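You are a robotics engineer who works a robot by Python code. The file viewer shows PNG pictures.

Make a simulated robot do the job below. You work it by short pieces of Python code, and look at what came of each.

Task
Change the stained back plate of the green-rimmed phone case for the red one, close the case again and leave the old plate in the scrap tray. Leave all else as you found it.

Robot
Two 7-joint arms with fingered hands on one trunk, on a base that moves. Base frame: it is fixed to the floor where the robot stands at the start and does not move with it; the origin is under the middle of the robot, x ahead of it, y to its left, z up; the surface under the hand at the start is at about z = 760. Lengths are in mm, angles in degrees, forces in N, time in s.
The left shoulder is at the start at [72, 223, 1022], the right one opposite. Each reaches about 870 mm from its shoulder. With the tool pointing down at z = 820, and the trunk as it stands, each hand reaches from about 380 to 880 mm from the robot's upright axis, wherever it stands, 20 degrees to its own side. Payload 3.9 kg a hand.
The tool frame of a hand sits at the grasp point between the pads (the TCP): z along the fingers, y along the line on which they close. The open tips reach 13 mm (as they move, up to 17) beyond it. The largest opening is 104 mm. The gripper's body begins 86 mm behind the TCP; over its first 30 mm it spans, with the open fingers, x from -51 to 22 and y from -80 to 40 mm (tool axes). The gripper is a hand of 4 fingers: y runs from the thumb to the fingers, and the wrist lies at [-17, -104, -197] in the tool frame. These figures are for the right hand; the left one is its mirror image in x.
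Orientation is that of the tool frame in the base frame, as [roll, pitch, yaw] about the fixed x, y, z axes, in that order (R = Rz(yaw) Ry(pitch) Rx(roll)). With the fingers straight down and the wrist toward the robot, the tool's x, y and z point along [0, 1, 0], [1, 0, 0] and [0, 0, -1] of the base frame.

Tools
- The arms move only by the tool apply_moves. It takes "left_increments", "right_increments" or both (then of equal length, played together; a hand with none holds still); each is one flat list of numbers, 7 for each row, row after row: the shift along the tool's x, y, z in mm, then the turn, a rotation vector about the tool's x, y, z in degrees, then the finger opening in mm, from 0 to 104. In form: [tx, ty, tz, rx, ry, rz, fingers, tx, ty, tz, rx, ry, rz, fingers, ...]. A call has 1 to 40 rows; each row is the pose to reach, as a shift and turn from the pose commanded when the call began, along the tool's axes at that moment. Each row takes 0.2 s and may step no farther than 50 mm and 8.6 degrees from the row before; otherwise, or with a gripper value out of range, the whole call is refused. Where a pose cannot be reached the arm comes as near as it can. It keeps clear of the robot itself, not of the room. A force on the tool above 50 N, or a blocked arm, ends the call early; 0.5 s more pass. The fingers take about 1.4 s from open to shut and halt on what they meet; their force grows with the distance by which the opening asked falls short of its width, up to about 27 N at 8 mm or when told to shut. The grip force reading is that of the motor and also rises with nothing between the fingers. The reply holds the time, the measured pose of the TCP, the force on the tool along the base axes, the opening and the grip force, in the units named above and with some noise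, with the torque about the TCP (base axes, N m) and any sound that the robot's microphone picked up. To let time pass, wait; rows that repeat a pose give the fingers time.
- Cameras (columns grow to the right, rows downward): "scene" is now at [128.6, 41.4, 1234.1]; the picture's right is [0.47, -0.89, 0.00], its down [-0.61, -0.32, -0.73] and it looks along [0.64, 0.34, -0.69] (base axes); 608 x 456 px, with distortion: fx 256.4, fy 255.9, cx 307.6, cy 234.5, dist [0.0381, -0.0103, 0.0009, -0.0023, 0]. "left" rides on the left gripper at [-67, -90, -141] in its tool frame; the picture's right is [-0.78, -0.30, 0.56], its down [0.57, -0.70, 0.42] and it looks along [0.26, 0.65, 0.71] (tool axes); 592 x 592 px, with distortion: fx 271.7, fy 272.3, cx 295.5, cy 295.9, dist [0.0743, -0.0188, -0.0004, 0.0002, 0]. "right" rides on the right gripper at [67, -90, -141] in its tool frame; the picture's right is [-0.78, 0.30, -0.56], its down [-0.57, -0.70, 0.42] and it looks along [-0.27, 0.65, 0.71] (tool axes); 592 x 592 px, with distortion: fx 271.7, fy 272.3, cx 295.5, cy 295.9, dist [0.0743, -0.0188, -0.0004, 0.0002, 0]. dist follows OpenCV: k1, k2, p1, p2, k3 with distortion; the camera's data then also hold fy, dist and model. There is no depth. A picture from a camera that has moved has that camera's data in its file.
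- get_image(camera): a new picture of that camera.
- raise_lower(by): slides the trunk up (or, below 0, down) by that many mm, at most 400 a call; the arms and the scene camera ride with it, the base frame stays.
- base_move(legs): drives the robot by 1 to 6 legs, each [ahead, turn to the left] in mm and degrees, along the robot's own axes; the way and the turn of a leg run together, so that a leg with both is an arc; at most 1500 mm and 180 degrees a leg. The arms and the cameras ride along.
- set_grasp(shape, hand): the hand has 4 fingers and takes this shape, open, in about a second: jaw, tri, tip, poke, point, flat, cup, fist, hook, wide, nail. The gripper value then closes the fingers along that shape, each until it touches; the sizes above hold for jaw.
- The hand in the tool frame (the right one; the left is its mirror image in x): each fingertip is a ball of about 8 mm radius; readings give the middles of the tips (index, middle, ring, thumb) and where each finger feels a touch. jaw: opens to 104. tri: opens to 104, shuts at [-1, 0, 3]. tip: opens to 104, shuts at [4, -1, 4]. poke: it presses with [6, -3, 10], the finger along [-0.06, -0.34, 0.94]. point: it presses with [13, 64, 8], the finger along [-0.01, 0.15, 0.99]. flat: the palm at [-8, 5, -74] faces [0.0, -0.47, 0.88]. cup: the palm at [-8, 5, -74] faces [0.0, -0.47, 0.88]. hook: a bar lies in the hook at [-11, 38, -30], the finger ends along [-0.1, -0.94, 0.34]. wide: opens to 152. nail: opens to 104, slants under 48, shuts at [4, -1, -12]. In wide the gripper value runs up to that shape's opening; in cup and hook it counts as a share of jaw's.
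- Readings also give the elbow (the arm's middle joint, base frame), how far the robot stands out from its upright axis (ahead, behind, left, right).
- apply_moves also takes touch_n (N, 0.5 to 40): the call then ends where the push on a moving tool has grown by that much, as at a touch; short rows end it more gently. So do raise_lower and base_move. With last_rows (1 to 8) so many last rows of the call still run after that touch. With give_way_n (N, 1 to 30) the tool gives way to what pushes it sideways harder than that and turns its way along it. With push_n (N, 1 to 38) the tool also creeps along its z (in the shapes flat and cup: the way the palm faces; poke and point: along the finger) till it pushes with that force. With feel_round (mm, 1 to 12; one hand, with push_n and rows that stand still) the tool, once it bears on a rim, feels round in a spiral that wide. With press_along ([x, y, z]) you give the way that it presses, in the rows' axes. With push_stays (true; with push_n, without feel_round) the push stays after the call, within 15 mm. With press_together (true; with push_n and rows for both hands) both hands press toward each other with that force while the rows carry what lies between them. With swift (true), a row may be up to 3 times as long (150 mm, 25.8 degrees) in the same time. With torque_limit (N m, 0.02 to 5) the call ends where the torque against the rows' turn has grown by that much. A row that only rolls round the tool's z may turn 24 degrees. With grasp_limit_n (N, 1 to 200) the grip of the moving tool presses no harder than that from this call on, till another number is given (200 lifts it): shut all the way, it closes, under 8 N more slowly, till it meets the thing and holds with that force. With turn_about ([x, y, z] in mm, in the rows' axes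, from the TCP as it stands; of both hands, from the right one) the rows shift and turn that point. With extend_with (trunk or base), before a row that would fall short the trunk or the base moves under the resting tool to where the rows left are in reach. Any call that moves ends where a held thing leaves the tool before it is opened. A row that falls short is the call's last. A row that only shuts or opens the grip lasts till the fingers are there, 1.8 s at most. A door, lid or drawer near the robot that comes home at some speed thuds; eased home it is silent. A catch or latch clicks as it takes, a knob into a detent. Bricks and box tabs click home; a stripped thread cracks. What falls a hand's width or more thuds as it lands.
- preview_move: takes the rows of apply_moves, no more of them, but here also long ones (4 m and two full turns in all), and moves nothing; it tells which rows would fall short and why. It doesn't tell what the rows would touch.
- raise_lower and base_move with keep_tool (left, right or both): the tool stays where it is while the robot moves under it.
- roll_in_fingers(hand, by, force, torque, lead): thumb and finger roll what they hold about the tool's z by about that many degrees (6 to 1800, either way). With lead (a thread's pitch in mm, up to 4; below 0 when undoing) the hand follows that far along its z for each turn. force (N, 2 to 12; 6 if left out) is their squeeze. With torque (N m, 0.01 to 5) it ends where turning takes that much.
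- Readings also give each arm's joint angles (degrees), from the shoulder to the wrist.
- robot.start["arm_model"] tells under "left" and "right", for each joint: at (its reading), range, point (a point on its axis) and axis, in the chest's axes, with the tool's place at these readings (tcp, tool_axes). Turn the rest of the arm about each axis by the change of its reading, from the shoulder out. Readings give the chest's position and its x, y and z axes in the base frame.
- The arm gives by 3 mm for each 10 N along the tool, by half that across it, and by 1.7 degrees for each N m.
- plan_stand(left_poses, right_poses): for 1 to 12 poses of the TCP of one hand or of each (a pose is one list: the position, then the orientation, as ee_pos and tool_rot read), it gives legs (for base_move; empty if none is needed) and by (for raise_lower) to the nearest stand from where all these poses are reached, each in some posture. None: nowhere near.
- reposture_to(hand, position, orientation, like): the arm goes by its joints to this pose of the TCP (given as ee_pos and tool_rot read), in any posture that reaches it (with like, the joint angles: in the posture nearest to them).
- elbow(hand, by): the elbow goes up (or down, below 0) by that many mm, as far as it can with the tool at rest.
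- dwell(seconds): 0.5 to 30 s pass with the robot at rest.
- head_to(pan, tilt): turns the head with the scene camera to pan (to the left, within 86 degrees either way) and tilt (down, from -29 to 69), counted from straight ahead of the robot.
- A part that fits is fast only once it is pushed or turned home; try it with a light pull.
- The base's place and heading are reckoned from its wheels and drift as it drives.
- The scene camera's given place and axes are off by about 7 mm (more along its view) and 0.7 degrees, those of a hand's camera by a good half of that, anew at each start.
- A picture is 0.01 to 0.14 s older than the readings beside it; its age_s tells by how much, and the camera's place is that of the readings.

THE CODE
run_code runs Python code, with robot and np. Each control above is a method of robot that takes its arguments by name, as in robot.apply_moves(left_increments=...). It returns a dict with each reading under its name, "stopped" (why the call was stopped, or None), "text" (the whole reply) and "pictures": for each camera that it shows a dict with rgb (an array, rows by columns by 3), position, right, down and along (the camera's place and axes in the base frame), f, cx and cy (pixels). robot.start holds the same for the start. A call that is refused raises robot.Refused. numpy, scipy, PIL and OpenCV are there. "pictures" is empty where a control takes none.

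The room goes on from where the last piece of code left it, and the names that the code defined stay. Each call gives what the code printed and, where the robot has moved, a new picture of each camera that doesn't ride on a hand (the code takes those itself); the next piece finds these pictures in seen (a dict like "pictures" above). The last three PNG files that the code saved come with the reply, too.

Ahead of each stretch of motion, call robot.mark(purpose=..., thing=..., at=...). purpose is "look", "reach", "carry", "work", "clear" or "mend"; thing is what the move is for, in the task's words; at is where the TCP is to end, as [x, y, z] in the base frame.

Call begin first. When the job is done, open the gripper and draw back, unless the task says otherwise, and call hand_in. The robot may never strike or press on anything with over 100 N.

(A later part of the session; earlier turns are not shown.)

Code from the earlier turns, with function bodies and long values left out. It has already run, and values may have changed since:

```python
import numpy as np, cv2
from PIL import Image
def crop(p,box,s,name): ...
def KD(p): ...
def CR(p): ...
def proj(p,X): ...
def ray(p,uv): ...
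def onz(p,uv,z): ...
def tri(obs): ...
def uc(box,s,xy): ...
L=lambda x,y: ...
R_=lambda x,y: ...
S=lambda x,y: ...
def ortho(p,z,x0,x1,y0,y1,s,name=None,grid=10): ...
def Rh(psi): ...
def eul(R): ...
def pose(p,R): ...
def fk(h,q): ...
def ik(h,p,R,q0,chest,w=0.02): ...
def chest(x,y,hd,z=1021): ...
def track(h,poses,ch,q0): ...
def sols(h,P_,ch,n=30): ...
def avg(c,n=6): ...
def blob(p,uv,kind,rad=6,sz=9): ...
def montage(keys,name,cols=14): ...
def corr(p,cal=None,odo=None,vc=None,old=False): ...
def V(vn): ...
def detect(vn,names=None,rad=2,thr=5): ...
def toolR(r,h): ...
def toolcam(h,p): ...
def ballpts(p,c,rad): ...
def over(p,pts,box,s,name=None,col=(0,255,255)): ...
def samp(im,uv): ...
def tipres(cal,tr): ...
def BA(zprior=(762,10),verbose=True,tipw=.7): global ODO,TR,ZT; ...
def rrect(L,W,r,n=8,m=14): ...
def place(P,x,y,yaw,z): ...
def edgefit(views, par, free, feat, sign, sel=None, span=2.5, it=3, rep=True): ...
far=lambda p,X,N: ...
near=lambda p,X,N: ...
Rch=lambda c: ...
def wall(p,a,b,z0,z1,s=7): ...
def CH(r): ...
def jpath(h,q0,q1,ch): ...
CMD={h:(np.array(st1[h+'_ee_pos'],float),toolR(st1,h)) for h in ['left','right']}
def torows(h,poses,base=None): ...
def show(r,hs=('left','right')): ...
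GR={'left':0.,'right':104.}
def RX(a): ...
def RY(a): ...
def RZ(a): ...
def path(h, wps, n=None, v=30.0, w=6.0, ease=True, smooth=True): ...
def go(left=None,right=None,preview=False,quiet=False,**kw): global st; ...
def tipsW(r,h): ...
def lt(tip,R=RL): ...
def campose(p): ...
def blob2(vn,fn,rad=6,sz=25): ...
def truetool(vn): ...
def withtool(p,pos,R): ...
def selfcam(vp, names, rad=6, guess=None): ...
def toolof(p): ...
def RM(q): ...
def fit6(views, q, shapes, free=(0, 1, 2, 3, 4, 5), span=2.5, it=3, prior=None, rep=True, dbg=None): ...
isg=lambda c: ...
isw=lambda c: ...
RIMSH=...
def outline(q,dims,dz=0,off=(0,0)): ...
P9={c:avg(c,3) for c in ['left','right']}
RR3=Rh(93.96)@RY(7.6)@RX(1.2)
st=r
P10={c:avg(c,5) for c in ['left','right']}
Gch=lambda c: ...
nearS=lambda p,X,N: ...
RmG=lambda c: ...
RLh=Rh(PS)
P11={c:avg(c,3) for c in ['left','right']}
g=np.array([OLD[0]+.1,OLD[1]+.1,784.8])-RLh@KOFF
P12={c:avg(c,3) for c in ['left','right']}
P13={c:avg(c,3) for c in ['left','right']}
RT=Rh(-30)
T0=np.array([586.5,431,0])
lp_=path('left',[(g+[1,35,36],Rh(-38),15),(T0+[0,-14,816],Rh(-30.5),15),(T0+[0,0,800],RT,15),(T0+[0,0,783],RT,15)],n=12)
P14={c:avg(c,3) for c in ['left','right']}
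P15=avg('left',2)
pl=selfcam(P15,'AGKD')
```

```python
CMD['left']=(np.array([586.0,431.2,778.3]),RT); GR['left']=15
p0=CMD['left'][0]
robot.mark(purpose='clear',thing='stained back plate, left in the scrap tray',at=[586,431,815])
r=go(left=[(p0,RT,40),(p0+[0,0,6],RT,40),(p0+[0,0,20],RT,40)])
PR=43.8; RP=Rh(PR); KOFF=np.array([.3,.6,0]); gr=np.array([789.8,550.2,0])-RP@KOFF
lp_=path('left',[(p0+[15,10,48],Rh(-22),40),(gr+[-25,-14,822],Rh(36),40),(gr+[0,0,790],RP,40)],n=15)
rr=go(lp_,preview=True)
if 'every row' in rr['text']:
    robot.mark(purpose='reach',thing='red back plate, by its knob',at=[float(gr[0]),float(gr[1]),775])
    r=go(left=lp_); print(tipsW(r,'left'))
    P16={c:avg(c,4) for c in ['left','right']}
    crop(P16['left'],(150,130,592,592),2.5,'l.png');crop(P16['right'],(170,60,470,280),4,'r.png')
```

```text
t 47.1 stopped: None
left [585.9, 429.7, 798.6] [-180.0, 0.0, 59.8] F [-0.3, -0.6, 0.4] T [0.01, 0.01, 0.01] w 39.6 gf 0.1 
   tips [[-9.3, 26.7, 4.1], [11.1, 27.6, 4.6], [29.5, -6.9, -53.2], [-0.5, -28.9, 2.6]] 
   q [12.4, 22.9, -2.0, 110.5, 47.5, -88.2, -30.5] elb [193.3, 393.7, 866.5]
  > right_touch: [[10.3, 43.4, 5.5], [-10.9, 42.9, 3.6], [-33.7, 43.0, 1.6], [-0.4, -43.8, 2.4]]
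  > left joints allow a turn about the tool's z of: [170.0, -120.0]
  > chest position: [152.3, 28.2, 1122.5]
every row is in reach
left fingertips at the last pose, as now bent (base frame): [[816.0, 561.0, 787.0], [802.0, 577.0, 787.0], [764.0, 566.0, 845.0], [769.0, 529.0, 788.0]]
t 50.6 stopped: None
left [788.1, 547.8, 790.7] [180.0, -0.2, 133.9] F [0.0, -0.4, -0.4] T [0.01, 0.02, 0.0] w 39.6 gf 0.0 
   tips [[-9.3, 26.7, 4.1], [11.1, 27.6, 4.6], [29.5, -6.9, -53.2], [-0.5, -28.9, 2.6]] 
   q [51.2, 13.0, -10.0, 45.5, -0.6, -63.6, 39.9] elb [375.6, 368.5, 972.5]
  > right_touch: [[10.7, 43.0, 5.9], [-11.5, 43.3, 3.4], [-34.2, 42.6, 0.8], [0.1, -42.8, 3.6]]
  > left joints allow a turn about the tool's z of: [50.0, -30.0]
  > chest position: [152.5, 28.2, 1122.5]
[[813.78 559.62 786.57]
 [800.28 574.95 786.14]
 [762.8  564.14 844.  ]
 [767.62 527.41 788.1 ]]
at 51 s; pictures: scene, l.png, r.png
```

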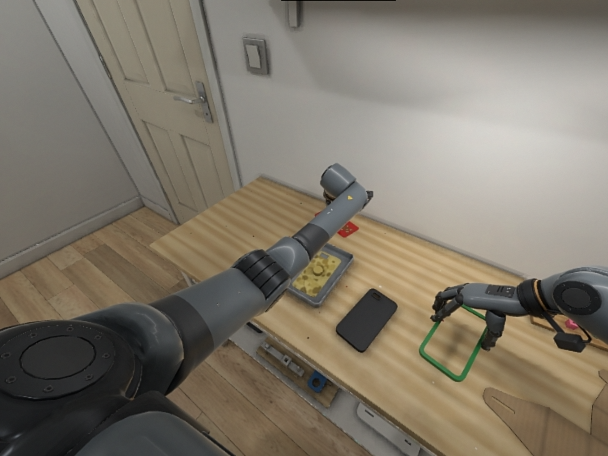

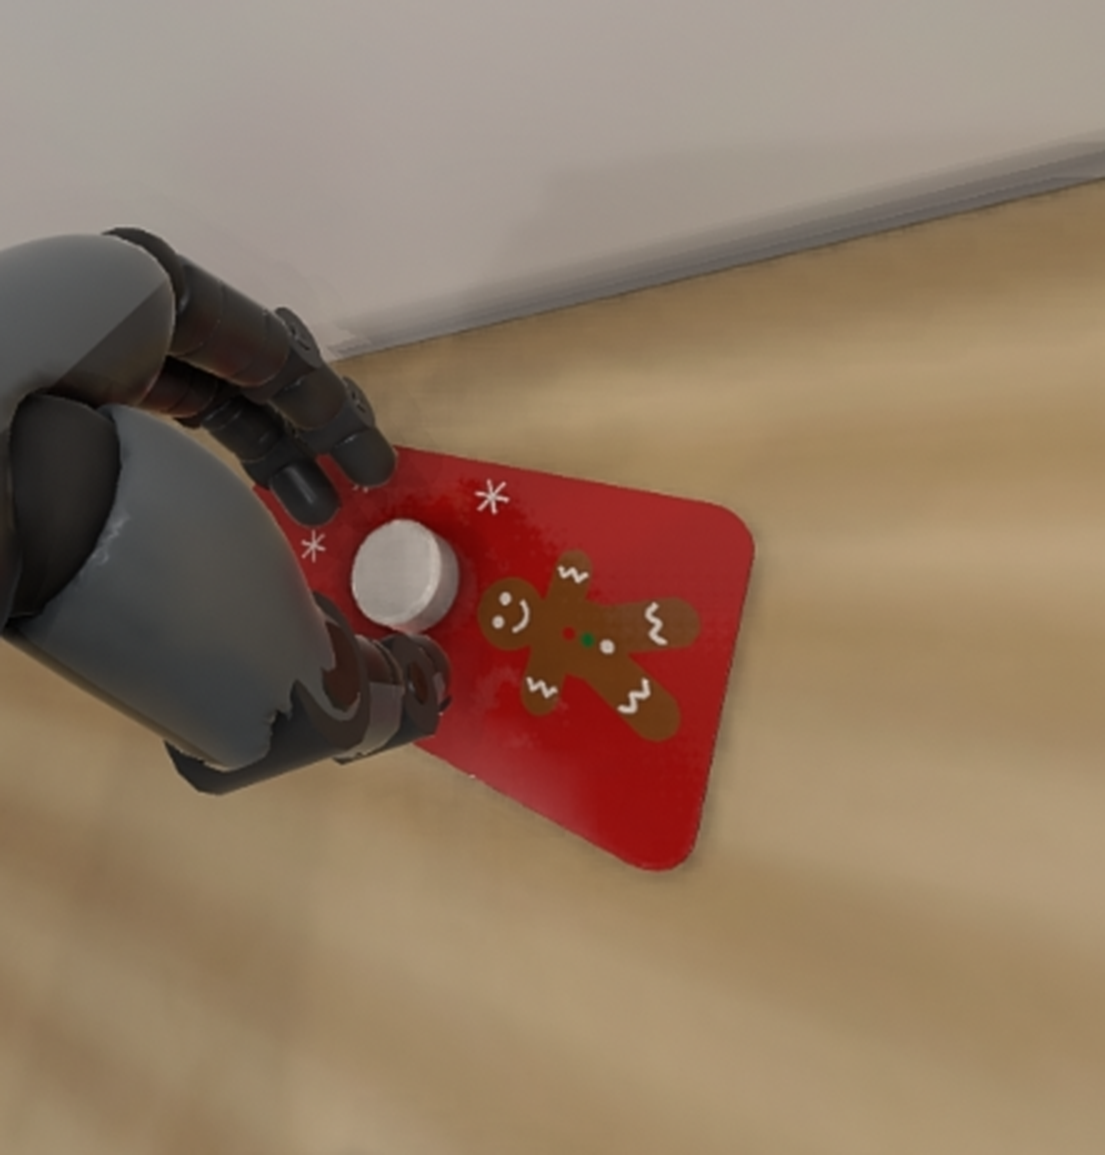

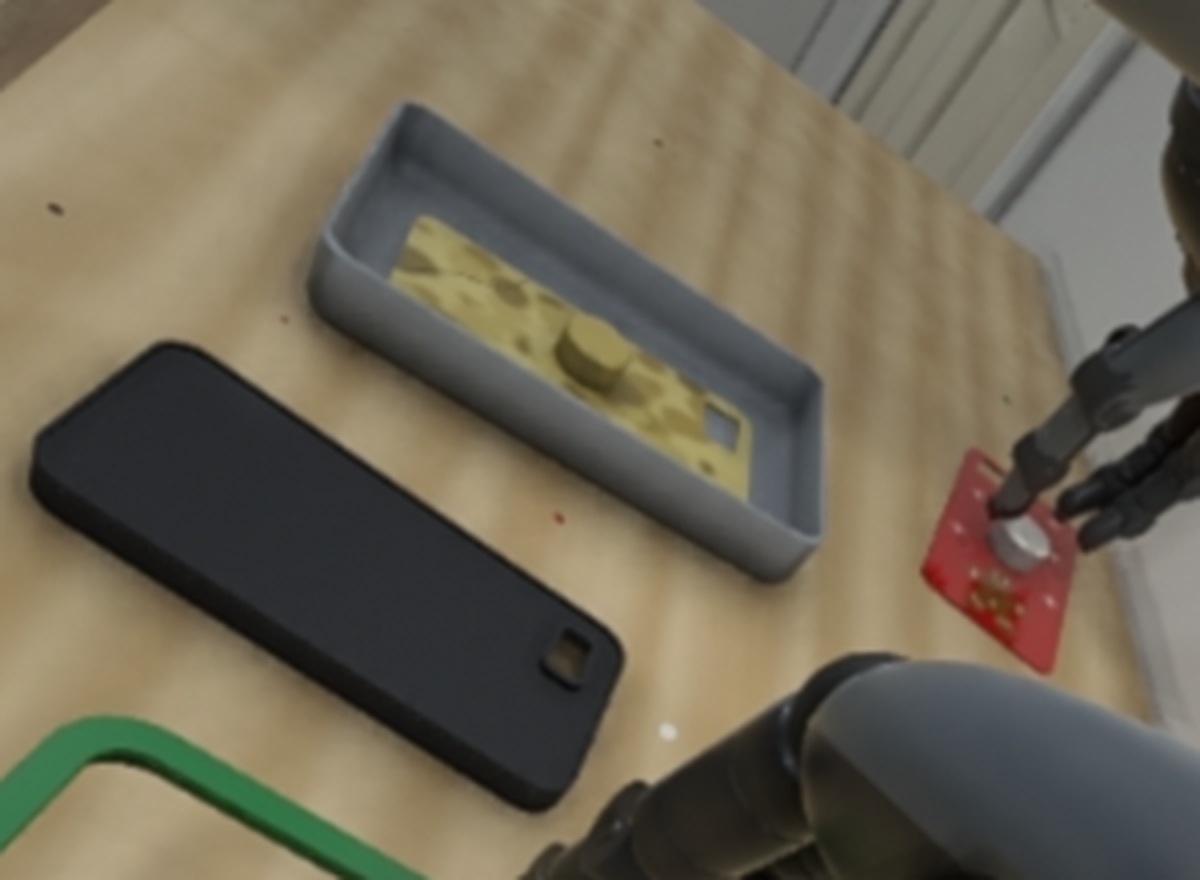

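```python
def flat(p,pos=(0,0,0),psi=0):   # camera of a hand whose TCP is at pos, pointing straight down
    return withtool(p,np.array(pos,float),Rh(psi))
p12=flat(P12['left'],(0,0,784.4),-40)
o12=edgefit([p12],[.6,0,3.5,771.8,154.9,75.2,10.3],[0,1,2],Rch,1,span=2)
print('old knob in tool',Rh(-40).T@np.array([o12[0],o12[1],0]))
a,b=campose(P16['left']); a=(a+st['left_ee_pos'])/2; print(a,eul(b))
pl=withtool(P16['left'],a,toolR(st,'left'))
isr=lambda c:(c[...,0]>1.9*c[...,1])
REDSH=[dict(dims=(154.9,75.2,10.3),feat=Gch,sign=-1,chk=lambda i,o:isr(i)&~isr(o)&(o[...,1]>70),m=24),
       dict(dims=(28,28,14),dz=10.6,feat=Gch,sign=1,sel=far,chk=lambda i,o:isr(o)&(i[...,1]>110),m=0,n=10),
       dict(dims=(28,28,14),dz=0,feat=Gch,sign=1,sel=nearS,chk=lambda i,o:isr(o)&(i[...,1]>60),m=0,n=10)]
D=[]
qr_=fit6([pl],[789.8,550.2,762.4,87.3,0,0],REDSH,free=(0,1,2,3),span=3,dbg=D)
for o in D: print(len(o[1]))
pts=np.vstack([outline(qr_,REDSH[0]['dims']),outline(qr_,(28,28,14),10.6),outline(qr_,(28,28,14),0)])
over(pl,pts,(230,280,470,500),5,'l.png');
e1=edgefit([pl],[qr_[0],qr_[1],qr_[3],762.4,154.9,75.2,10.3],[0,1,2,5,6],RmG,1,lambda p,X,N:X[:,1]<545,span=2)
e2=edgefit([pl],[qr_[0],qr_[1],0,773,28,28,14],[0,1],Gch,1,far,span=2)
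```

```text
fit [  0.47  -0.23   4.61 771.8  154.9   75.2   10.3 ] n 46 med 0.08
old knob in tool [0.13 0.5  0.  ]
[788.03 548.28 790.04] [-179.91   -0.03  133.85]
fit6 [789.34 551.34 761.99  87.45   0.     0.  ] n 100 med 0.14 sd [0.06 0.06 0.12 0.11]
66
23
11
fit [789.37 551.15  87.43 762.4  154.9   74.56  10.53] n 42 med 0.04
fit [789.4  551.12   0.   773.    28.    28.    14.  ] n 45 med 0.02
at 51 s; pictures: l.png
```

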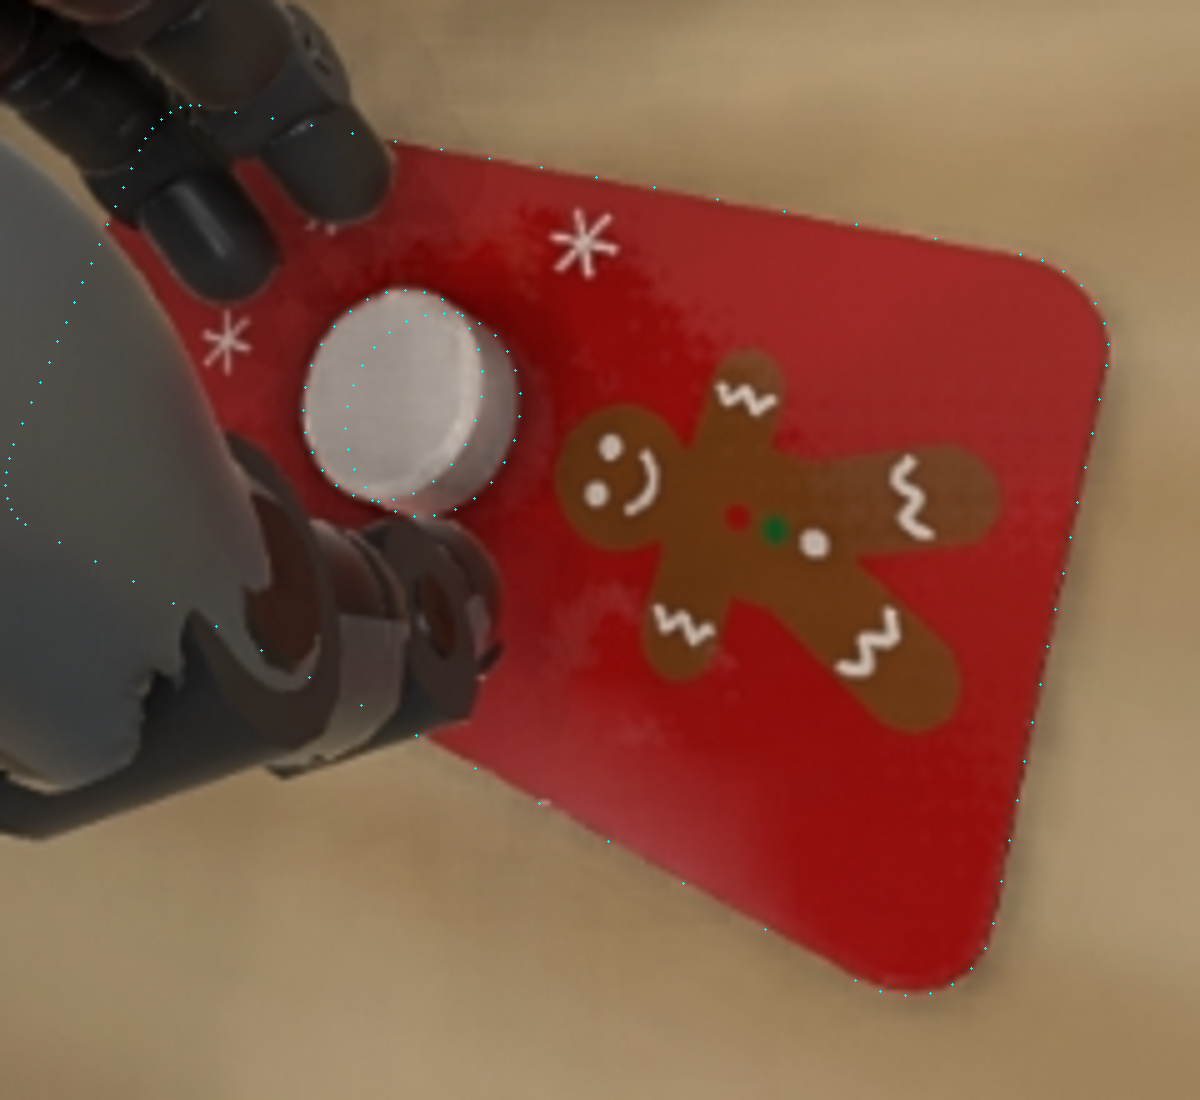

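```python
CMD['left']=(a,RP); KOFF=np.array([.15,.5,0]); gr=np.array([789.4,551.15,774.8])-RP@KOFF
robot.mark(purpose='reach',thing='red back plate, by its knob',at=[float(v) for v in gr])
r=go(left=[(gr+[0,0,11],RP,40),(gr+[0,0,5],RP,40),(gr+[0,0,1.5],RP,40),(gr,RP,40),(gr,RP,40)],touch_n=4)
if r['stopped'] is None:
    r=go(left=[(gr,RP,15)]*2,grasp_limit_n=10); print(tipsW(r,'left'))
    robot.mark(purpose='carry',thing='red back plate, to the phone case',at=[580,250,785])
    if 17<r['left_grip_width']<28:
        r=go(left=[(gr+[0,0,z],RP,15) for z in [2,7,15]]+[(gr+[-3,-2,26],RP,15),(gr+[-8,-5,38],RP,15)])
P17={c:avg(c,4) for c in ['left','right']}
crop(P17['left'],(150,130,592,592),2.5,'l.png');crop(P17['right'],(170,60,470,280),4,'r.png')
```

```text
t 52.1 stopped: None
left [791.6, 551.9, 774.1] [180.0, -0.1, 133.8] F [0.4, -0.4, -0.1] T [-0.02, 0.01, 0.02] w 39.6 gf 0.0 
   tips [[-9.3, 26.7, 4.1], [11.1, 27.6, 4.6], [29.5, -6.9, -53.2], [-0.5, -28.9, 2.6]] 
   q [52.2, 12.7, -10.7, 41.0, -0.5, -60.1, 40.5] elb [380.6, 366.3, 975.3]
  > right_touch: [[10.6, 44.4, 6.0], [-10.3, 43.1, 3.8], [-34.1, 43.7, 1.5], [0.1, -42.6, 3.0]]
  > left joints allow a turn about the tool's z of: [50.0, -20.0]
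  > chest position: [152.5, 28.2, 1122.5]
t 53.4 stopped: None
left [791.5, 552.0, 773.7] [-179.9, -0.1, 133.8] F [-0.3, 1.0, 0.1] T [0.0, -0.01, 0.01] w 23.4 gf 10.0 
   tips [[-8.3, 18.1, 3.4], [10.9, 18.1, 2.9], [31.3, -7.4, -61.2], [-0.1, -18.9, 1.4]] 
   q [52.2, 12.7, -10.7, 41.0, -0.5, -60.1, 40.5] elb [381.2, 367.1, 975.0]
  > left_mean force: [0.1, 0.27, 0.18]
  > left_touch: [[-5.5, 12.6, 3.7], [9.3, 12.7, 3.4], -, [-0.7, -13.3, 2.5]]
  > right_mean force: [0.03, 0.02, -0.1]
  > right_touch: [[10.2, 44.0, 6.0], [-11.8, 43.0, 3.3], [-33.6, 43.0, 1.0], [0.3, -42.7, 2.7]]
  > left joints allow a turn about the tool's z of: [50.0, -20.0]
  > chest position: [152.5, 28.3, 1122.5]
[[810.3  558.54 770.25]
 [797.01 572.4  770.79]
 [764.65 569.47 834.97]
 [777.92 538.85 772.33]]
t 54.9 stopped: None
left [782.7, 548.3, 815.1] [180.0, -0.1, 133.8] F [-0.2, 0.0, -0.7] T [-0.02, 0.0, -0.01] w 23.2 gf 10.7 
   tips [[-8.3, 18.1, 3.4], [11.1, 18.1, 3.6], [30.3, -5.0, -64.0], [-0.1, -18.9, 1.4]] 
   q [49.9, 13.4, -8.7, 51.5, -0.9, -68.2, 38.5] elb [368.2, 371.4, 968.0]
  > left_touch: [[-4.9, 13.2, 3.3], [9.6, 13.4, 4.4], -, [-0.5, -12.7, 2.9]]
  > right_touch: [[11.4, 44.2, 7.1], [-10.7, 43.5, 4.3], [-33.4, 43.1, 0.5], [-0.2, -42.4, 3.9]]
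  > left joints allow a turn about the tool's z of: [60.0, -40.0]
  > chest position: [152.5, 28.3, 1122.5]
at 55 s; pictures: scene, l.png, r.png
```

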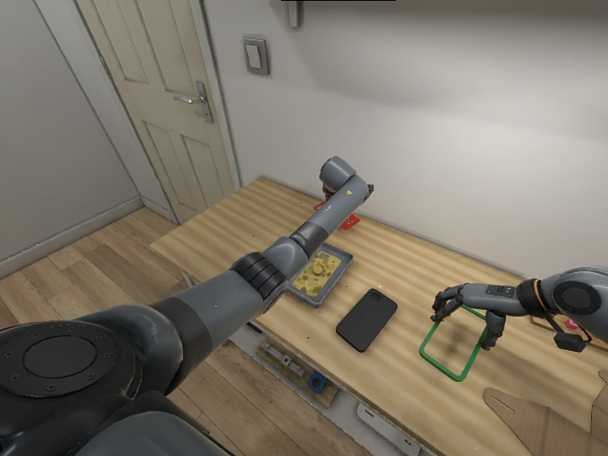

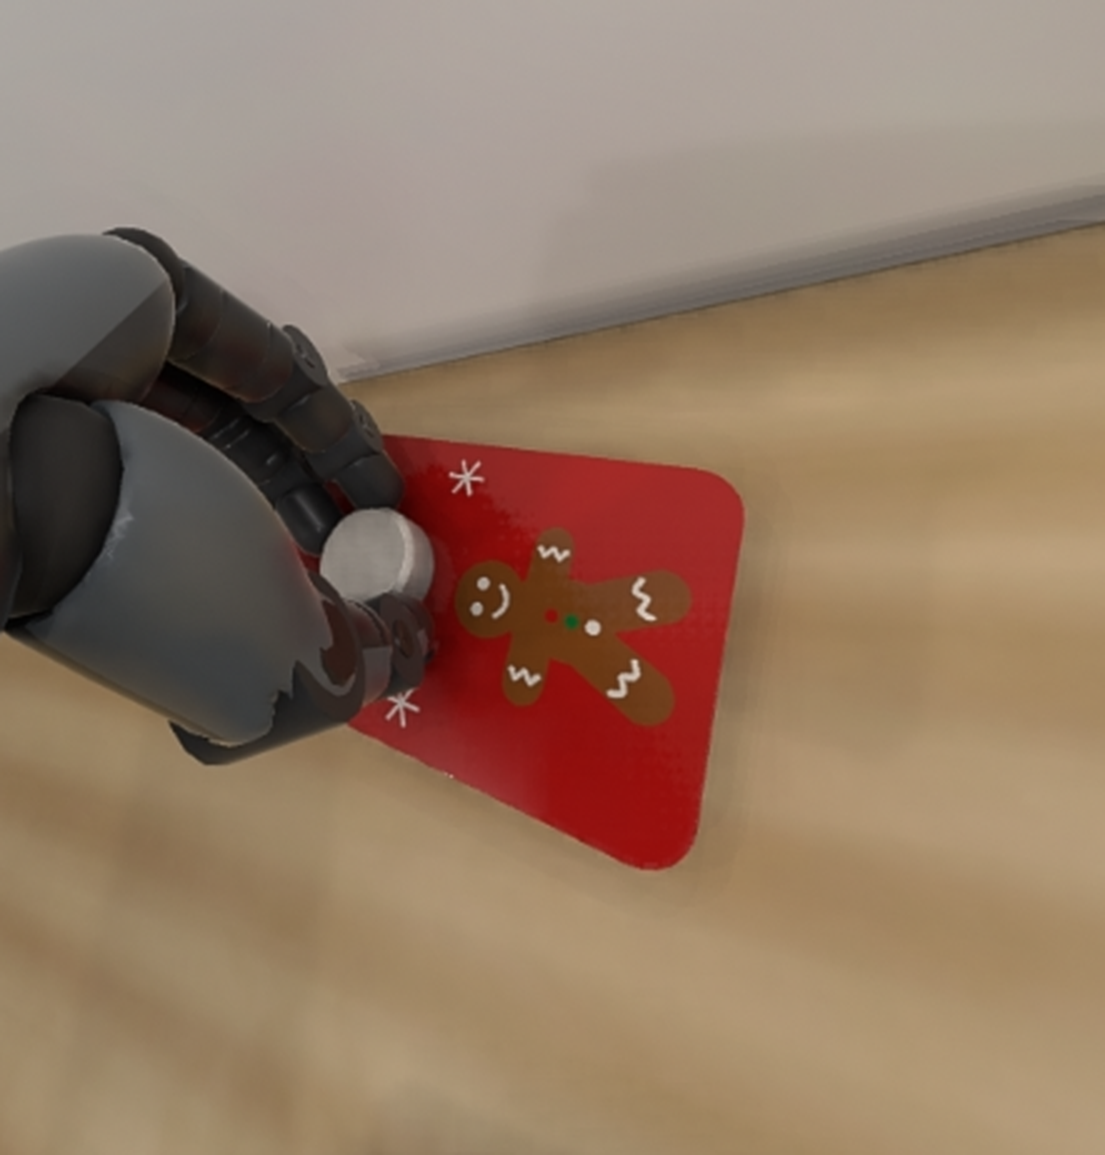

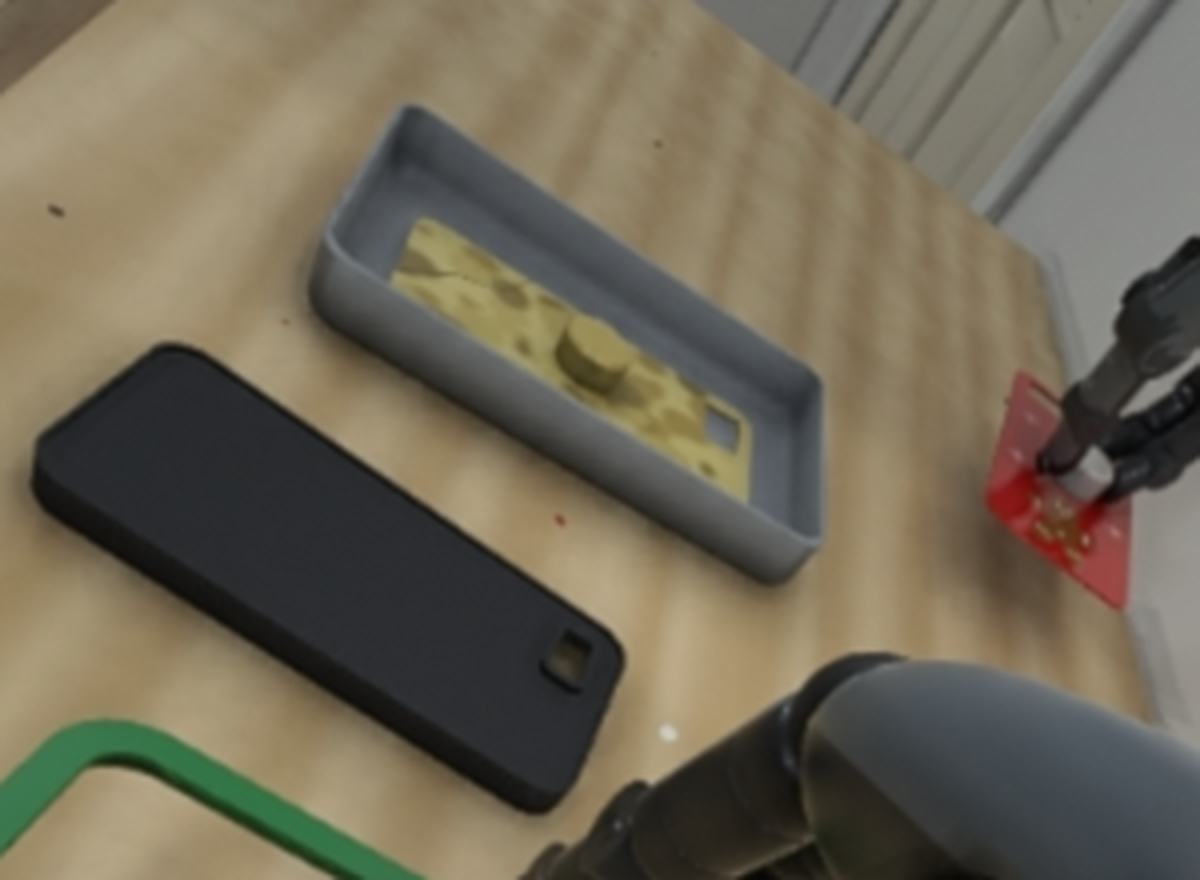

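```python
REDSH[0]['dims']=(154.9,74.9,10.4)
p17=flat(P17['left'],(0,0,0),-40)
qin=fit6([p17],[.5,-.2,-12,4.3,0,0],REDSH,span=2,it=4)
over(p17,np.vstack([outline(qin,REDSH[0]['dims']),outline(qin,(28,28,14),10.6),outline(qin,(28,28,14),0)]),(230,280,470,500),5,'l.png')
pr=selfcam(P17['right'],'ADEFGI',rad=3); pl14=selfcam(P14['left'],'AGKDC',rad=4); pr14=selfcam(P14['right'],'ADEFGI',rad=3)
isk=lambda c:(c.max(-1)<85)
BASESH=[dict(dims=(159.8,80,12.6),feat=Rch,sign=-1,sel=far,chk=lambda i,o:isk(i)&isw(o),m=20),
        dict(dims=(159.8,80,12.6),dz=-11.3,feat=Rch,sign=-1,sel=lambda p,X,N:((X-p['position'])*N).sum(1)<-30,chk=lambda i,o:isk(i)&(o[...,0]>50),m=20)]
qb=fit6([pr],[579,249.5,772.3,4.5,0,0],BASESH,free=(0,1,3),span=3)
qb2=fit6([pr14,pl14],[579,249.5,772.3,4.5,0,0],BASESH,free=(0,1,2,3),span=3)
over(pr,np.vstack([outline(qb,BASESH[0]['dims']),outline(qb,BASESH[0]['dims'],-11.3)]),(170,135,340,275),7,'r.png')
RIMSH[2]['dz']=-9
for nm,pp in [('9',P9['right']),('10',P10['right']),('14',P14['right']),('17',P17['right'])]:
    print(nm,end=' '); qrim=fit6([withtool(pp,np.zeros(3),RR3)],[-19,-2,-1,3.8,0,0],RIMSH,span=3,it=4)
```

```text
fit6 [  1.56  -0.13 -11.58   6.53  -0.63   1.17] n 75 med 0.05 sd [0.06 0.09 0.23 0.09 0.24 0.5 ]
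selfcam right [ 0.15  0.05 -0.15 -0.01 -0.02 -0.11] [('A', 0.0), ('D', 0.1), ('E', 0.1), ('F', 0.1), ('G', 9.5), ('I', 0.1)]
selfcam left [ 0.05 -0.06  0.84  0.03 -0.   -0.04] [('A', 0.1), ('G', 0.1), ('K', 0.2), ('D', 0.3), ('C', 0.1)]
selfcam right [ 0.53  0.37 -0.26 -0.03 -0.01 -0.1 ] [('A', 0.1), ('D', 0.0), ('E', 0.1), ('F', 0.2), ('G', 0.5), ('I', 3.0)]
fit6 [579.52 249.29 772.3    4.48   0.     0.  ] n 111 med 0.49 sd [0.05 0.05 0.06]
fit6 [579.3  249.1  771.62   4.48   0.     0.  ] n 187 med 0.18 sd [0.03 0.04 0.02 0.05]
9 fit6 [-18.97  -2.18  -1.58   3.09  -0.62  -2.08] n 42 med 0.05 sd [0.15 0.12 0.08 0.16 0.24 0.25]
10 fit6 [-18.76  -2.08  -1.91   3.39  -1.21  -2.29] n 54 med 0.03 sd [0.13 0.06 0.08 0.1  0.19 0.14]
14 fit6 [-18.81  -1.01  -2.22   3.32  -1.76  -2.57] n 56 med 0.04 sd [0.13 0.06 0.08 0.11 0.2  0.13]
17 fit6 [-18.58  -0.68  -3.4    3.62  -3.42  -3.16] n 56 med 0.05 sd [0.13 0.06 0.08 0.11 0.2  0.13]
at 55 s; pictures: l.png, r.png
```

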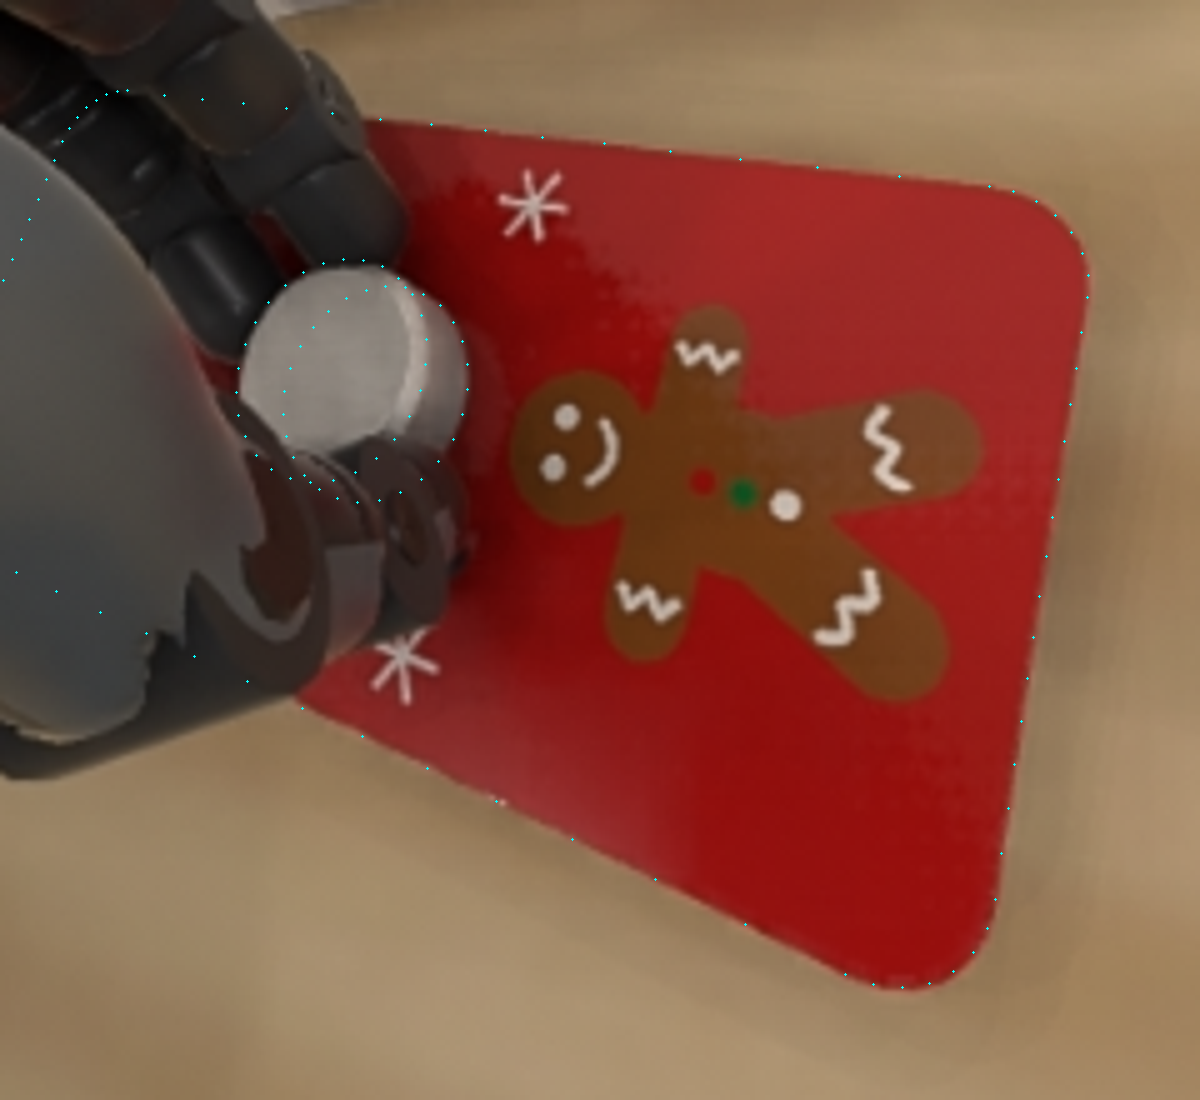

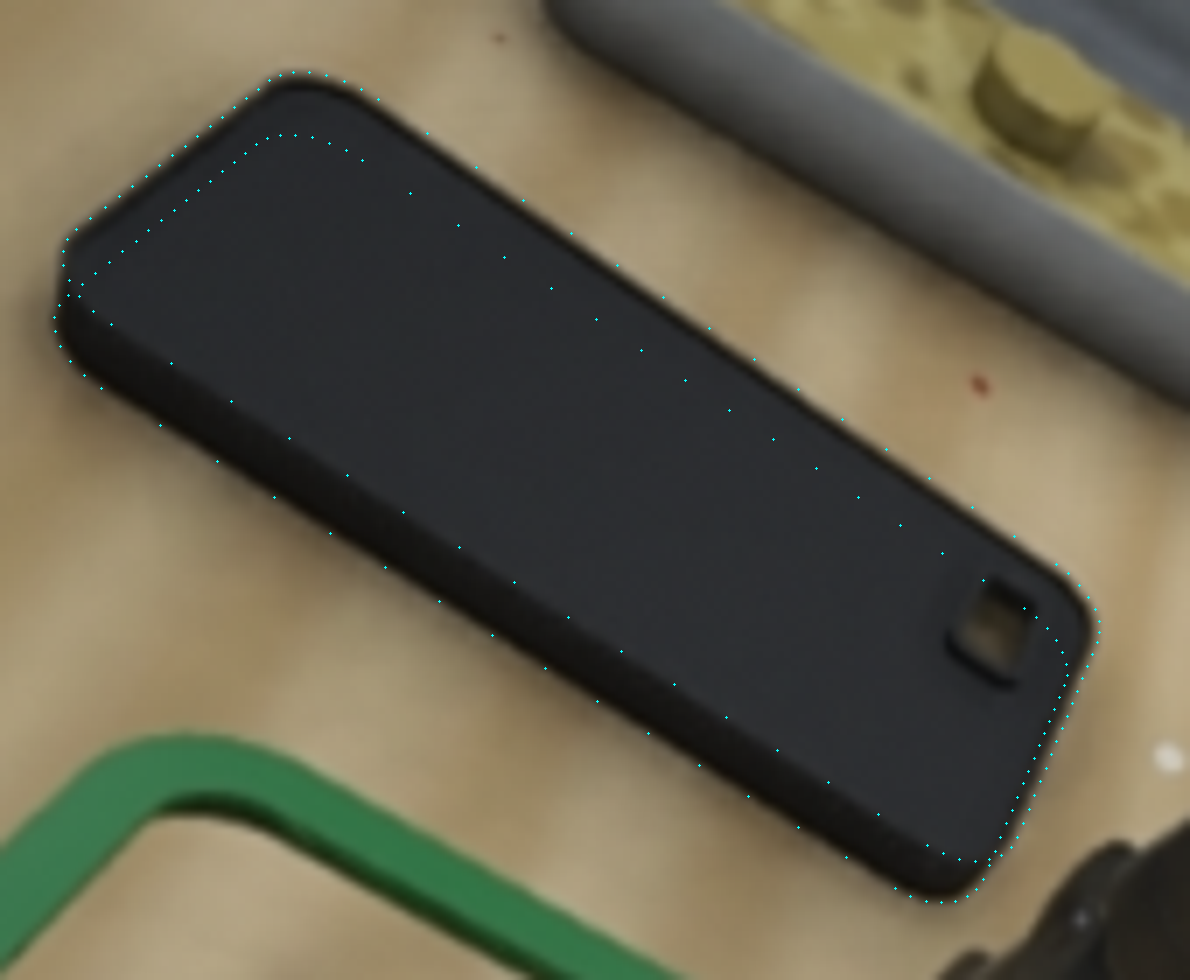

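```python
show(st,['right'])
ims=[np.array(Image.fromarray((255*(pp['rgb']/255.)**.55).astype(np.uint8)).crop((270,260,350,330)).resize((560,490),Image.BICUBIC)) for pp in [P10['right'],P14['right'],P16['right'],P17['right']]]
Image.fromarray(np.vstack([np.hstack(ims[:2]),np.hstack(ims[2:])])).save('m.png')
for nm,pp in [('11',P11['right']),('12',P12['right']),('13',P13['right']),('14',P14['right']),('16',P16['right']),('17',P17['right'])]:
    print(nm,end=' '); qrim=fit6([withtool(pp,np.zeros(3),RR3)],[-19,-2,-1,3.8,0,0],RIMSH[:2],span=3,it=4)
tp=np.array(st['right_fingertips'])@RR3.T
print('tips in rim frame\n',(tp-qrim[:3])@RM(qrim))
pr13=selfcam(P13['right'],'ADEFG',rad=3); pl13=selfcam(P13['left'],'ABEM',rad=4); a,b=toolof(pr13)
q13=fit6([pr13,pl13],np.r_[a+[-19,-1.5,-2],3.4,-1.5,-1.5],RIMSH,span=3,it=4); print(q13[:3]-a,eul(b),eul(RR3))
```

```text
t 54.9 stopped: None
right [675.5, 91.1, 818.5] [-178.7, -7.8, -175.9] F [0.3, -0.3, -0.2] T [-0.02, 0.02, 0.01] w 88.2 gf 27.1 
   tips [[11.3, 49.7, 6.4], [-11.0, 48.4, 5.5], [-35.3, 49.1, 1.4], [-0.4, -48.2, 4.2]] 
   q [45.7, 64.1, -52.2, 110.9, 96.3, -58.0, -25.5] elb [544.3, -303.5, 1056.5]
  > left_touch: [[-4.9, 13.2, 3.3], [9.6, 13.4, 4.4], -, [-0.5, -12.7, 2.9]]
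  > right_touch: [[11.4, 44.2, 7.1], [-10.7, 43.5, 4.3], [-33.4, 43.1, 0.5], [-0.2, -42.4, 3.9]]
  > left joints allow a turn about the tool's z of: [60.0, -40.0]
  > chest position: [152.5, 28.3, 1122.5]
11 fit6 [-18.82  -1.86  -1.94   3.31  -1.28  -2.21] n 54 med 0.04 sd [0.13 0.06 0.08 0.11 0.2  0.13]
12 fit6 [-18.8   -1.71  -2.11   3.34  -1.44  -2.34] n 55 med 0.04 sd [0.12 0.06 0.08 0.1  0.19 0.14]
13 fit6 [-18.81  -1.65  -2.22   3.34  -1.36  -2.46] n 57 med 0.03 sd [0.12 0.06 0.08 0.1  0.18 0.13]
14 fit6 [-18.81  -1.01  -2.22   3.32  -1.76  -2.57] n 56 med 0.04 sd [0.13 0.06 0.08 0.11 0.2  0.13]
16 fit6 [-18.82  -0.98  -3.14   3.24  -3.25  -2.81] n 55 med 0.04 sd [0.13 0.06 0.08 0.11 0.2  0.14]
17 fit6 [-18.58  -0.68  -3.4    3.62  -3.42  -3.16] n 56 med 0.05 sd [0.13 0.06 0.08 0.11 0.2  0.13]
tips in rim frame
 [[  5.95  49.07  -0.14]
 [ 28.02  48.1   -3.55]
 [ 52.65  49.07  -4.13]
 [ 18.82 -48.65  -3.63]]
selfcam right [ 0.61  0.34 -0.29 -0.01 -0.01 -0.06] [('D', 0.1), ('E', 0.1), ('F', 0.1)]
selfcam left [-0.68 -0.56  0.82 -0.03 -0.01 -0.03] [('A', 0.0), ('B', 0.1), ('E', 0.0), ('M', 0.0)]
fit6 [656.26  88.33 816.82   3.42  -1.32  -2.56] n 126 med 0.15 sd [0.04 0.04 0.06 0.06 0.05 0.07]
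[-19.05  -1.74  -2.1 ] [-178.86   -7.87 -175.86] [-178.8    -7.6  -176.04]
at 55 s; pictures: m.png
```

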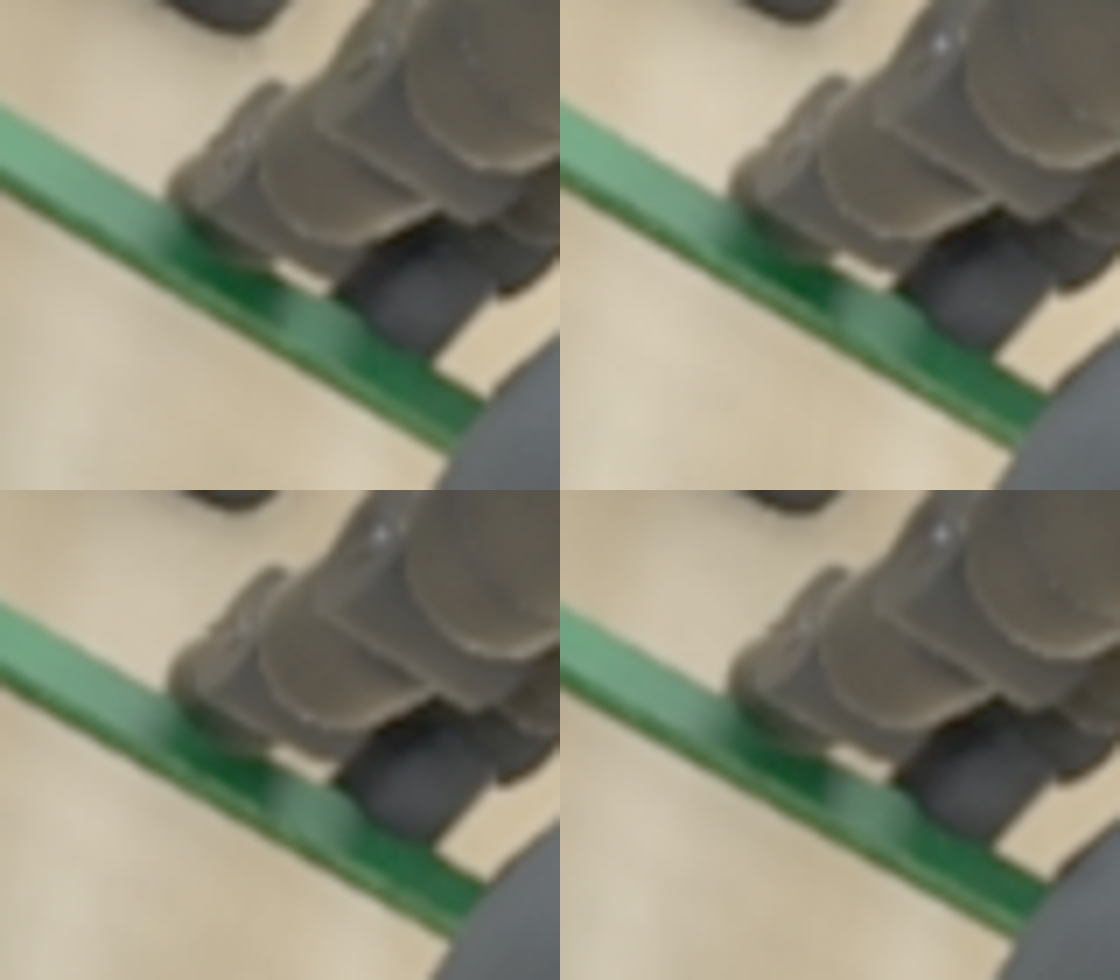

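```python
a,b=campose(P17['left']); CMD['left']=((a+st['left_ee_pos'])/2,RP); print(CMD['left'][0])
def rel(Rtool,q,ptool): return Rtool.T@(q[:3]-ptool),Rtool.T@RM(q)
pin,Rin=rel(Rh(-40),qin*np.array([1,1,1,1,.7,.5]),np.zeros(3))
def toolfor(pos,yaw,pin,Rin): R=RZ(yaw)@Rin.T; return np.array(pos,float)-R@pin,R
hp,hR=toolfor([579.4,249.2,779.5],4.48,pin,Rin); print(hp,eul(hR))
lp_=path('left',[(np.array([700,420,832.]),Rh(8),15),(hp+[10,22,28],Rh(-38),15),(hp+[0,0,10],hR,15),(hp,hR,15)],n=16)
rr=go(lp_,preview=True)
if 'every row' in rr['text']:
    robot.mark(purpose='carry',thing='red back plate, into the phone case',at=[float(hp[0]),float(hp[1]),782])
    r=go(left=lp_); show(r,['right'])
    P18={c:avg(c,4) for c in ['left','right']}
    crop(P18['left'],(230,270,490,510),4.5,'l.png');crop(P18['right'],(170,110,350,280),6,'r.png')
    qrim=fit6([withtool(P18['right'],np.zeros(3),RR3)],qrim,RIMSH[:2],span=3,it=4)
    print(((np.array(st['right_fingertips'])@RR3.T)-qrim[:3])@RM(qrim))
```

```text
[783.31 548.18 814.05]
[577.92 249.51 791.09] [179.88   0.72  47.95]
every row is in reach
left fingertips at the last pose, as now bent (base frame): [[586.0, 230.0, 787.0], [598.0, 244.0, 787.0], [594.0, 274.0, 854.0], [563.0, 261.0, 789.0]]
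Traceback (most recent call last):
  File "code44", line 11, in <module>
    r=go(left=lp_); show(r,['right'])
  File "code18", line 23, in go
    r=robot.apply_moves(**a,**kw); st=r
Refused: row 9 steps farther than a row can; nothing moved
at 55 s; pictures: scene
```

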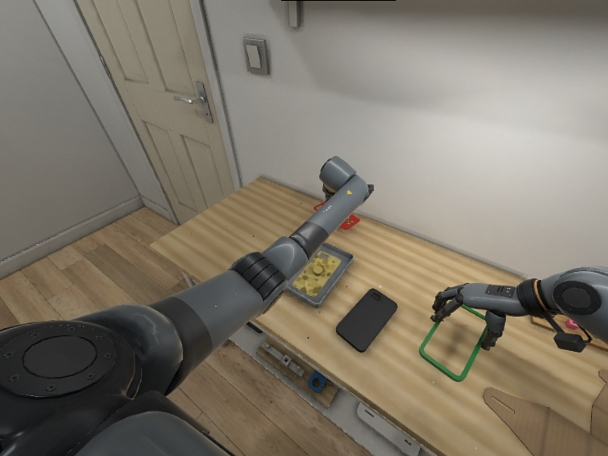

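```python
lp_=path('left',[(np.array([700,420,832.]),Rh(8),15),(hp+[10,22,28],Rh(-38),15),(hp+[0,0,10],hR,15),(hp,hR,15)],n=19)
robot.mark(purpose='carry',thing='red back plate, into the phone case',at=[float(hp[0]),float(hp[1]),782])
r=go(left=lp_); show(r,['right'])
P18={c:avg(c,4) for c in ['left','right']}
crop(P18['left'],(230,270,490,510),4.5,'l.png');crop(P18['right'],(170,110,350,280),6,'r.png')
qrim=fit6([withtool(P18['right'],np.zeros(3),RR3)],qrim,RIMSH[:2],span=3,it=4)
print(((np.array(st['right_fingertips'])@RR3.T)-qrim[:3])@RM(qrim))
```

```text
t 59.2 stopped: None
left [578.2, 248.3, 790.7] [179.9, 0.7, 47.9] F [0.4, 0.5, -1.3] T [0.0, -0.01, 0.0] w 23.9 gf 10.2 
   tips [[-8.0, 18.2, 2.6], [11.5, 20.0, 3.1], [30.6, -4.3, -63.7], [0.5, -19.2, 1.2]] 
   q [9.4, 14.7, -22.9, 120.3, 36.9, -87.9, -22.9] elb [193.4, 346.0, 846.6]
  > left_touch: [[-4.9, 13.1, 2.9], [8.8, 13.1, 3.1], -, [-0.5, -13.6, 1.9]]
  > right_touch: [[10.5, 43.4, 7.4], [-11.7, 42.7, 3.6], [-34.4, 43.0, 1.4], [0.2, -42.6, 2.6]]
  > left joints allow a turn about the tool's z of: [190.0, -80.0]
  > chest position: [152.5, 28.2, 1122.5]
t 59.2 stopped: None
right [675.4, 91.0, 818.5] [-178.7, -7.8, -175.9] F [-0.1, 0.4, -0.1] T [0.01, 0.0, 0.04] w 88.2 gf 26.4 
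   tips [[11.5, 48.0, 6.1], [-10.8, 48.0, 4.9], [-35.3, 49.1, 1.4], [-0.4, -48.2, 4.2]] 
   q [45.7, 64.1, -52.2, 110.9, 96.3, -58.0, -25.5] elb [544.3, -303.5, 1056.5]
  > left_touch: [[-4.9, 13.1, 2.9], [8.8, 13.1, 3.1], -, [-0.5, -13.6, 1.9]]
  > right_touch: [[10.5, 43.4, 7.4], [-11.7, 42.7, 3.6], [-34.4, 43.0, 1.4], [0.2, -42.6, 2.6]]
  > left joints allow a turn about the tool's z of: [190.0, -80.0]
  > chest position: [152.5, 28.2, 1122.5]
fit6 [-18.71  -0.78  -3.8    3.32  -4.27  -3.02] n 57 med 0.04 sd [0.13 0.06 0.08 0.1  0.2  0.13]
[[  5.7   47.47   0.35]
 [ 27.77  47.92  -3.04]
 [ 52.45  49.45  -4.6 ]
 [ 19.23 -48.46  -3.4 ]]
at 59 s; pictures: scene, l.png, r.png
```

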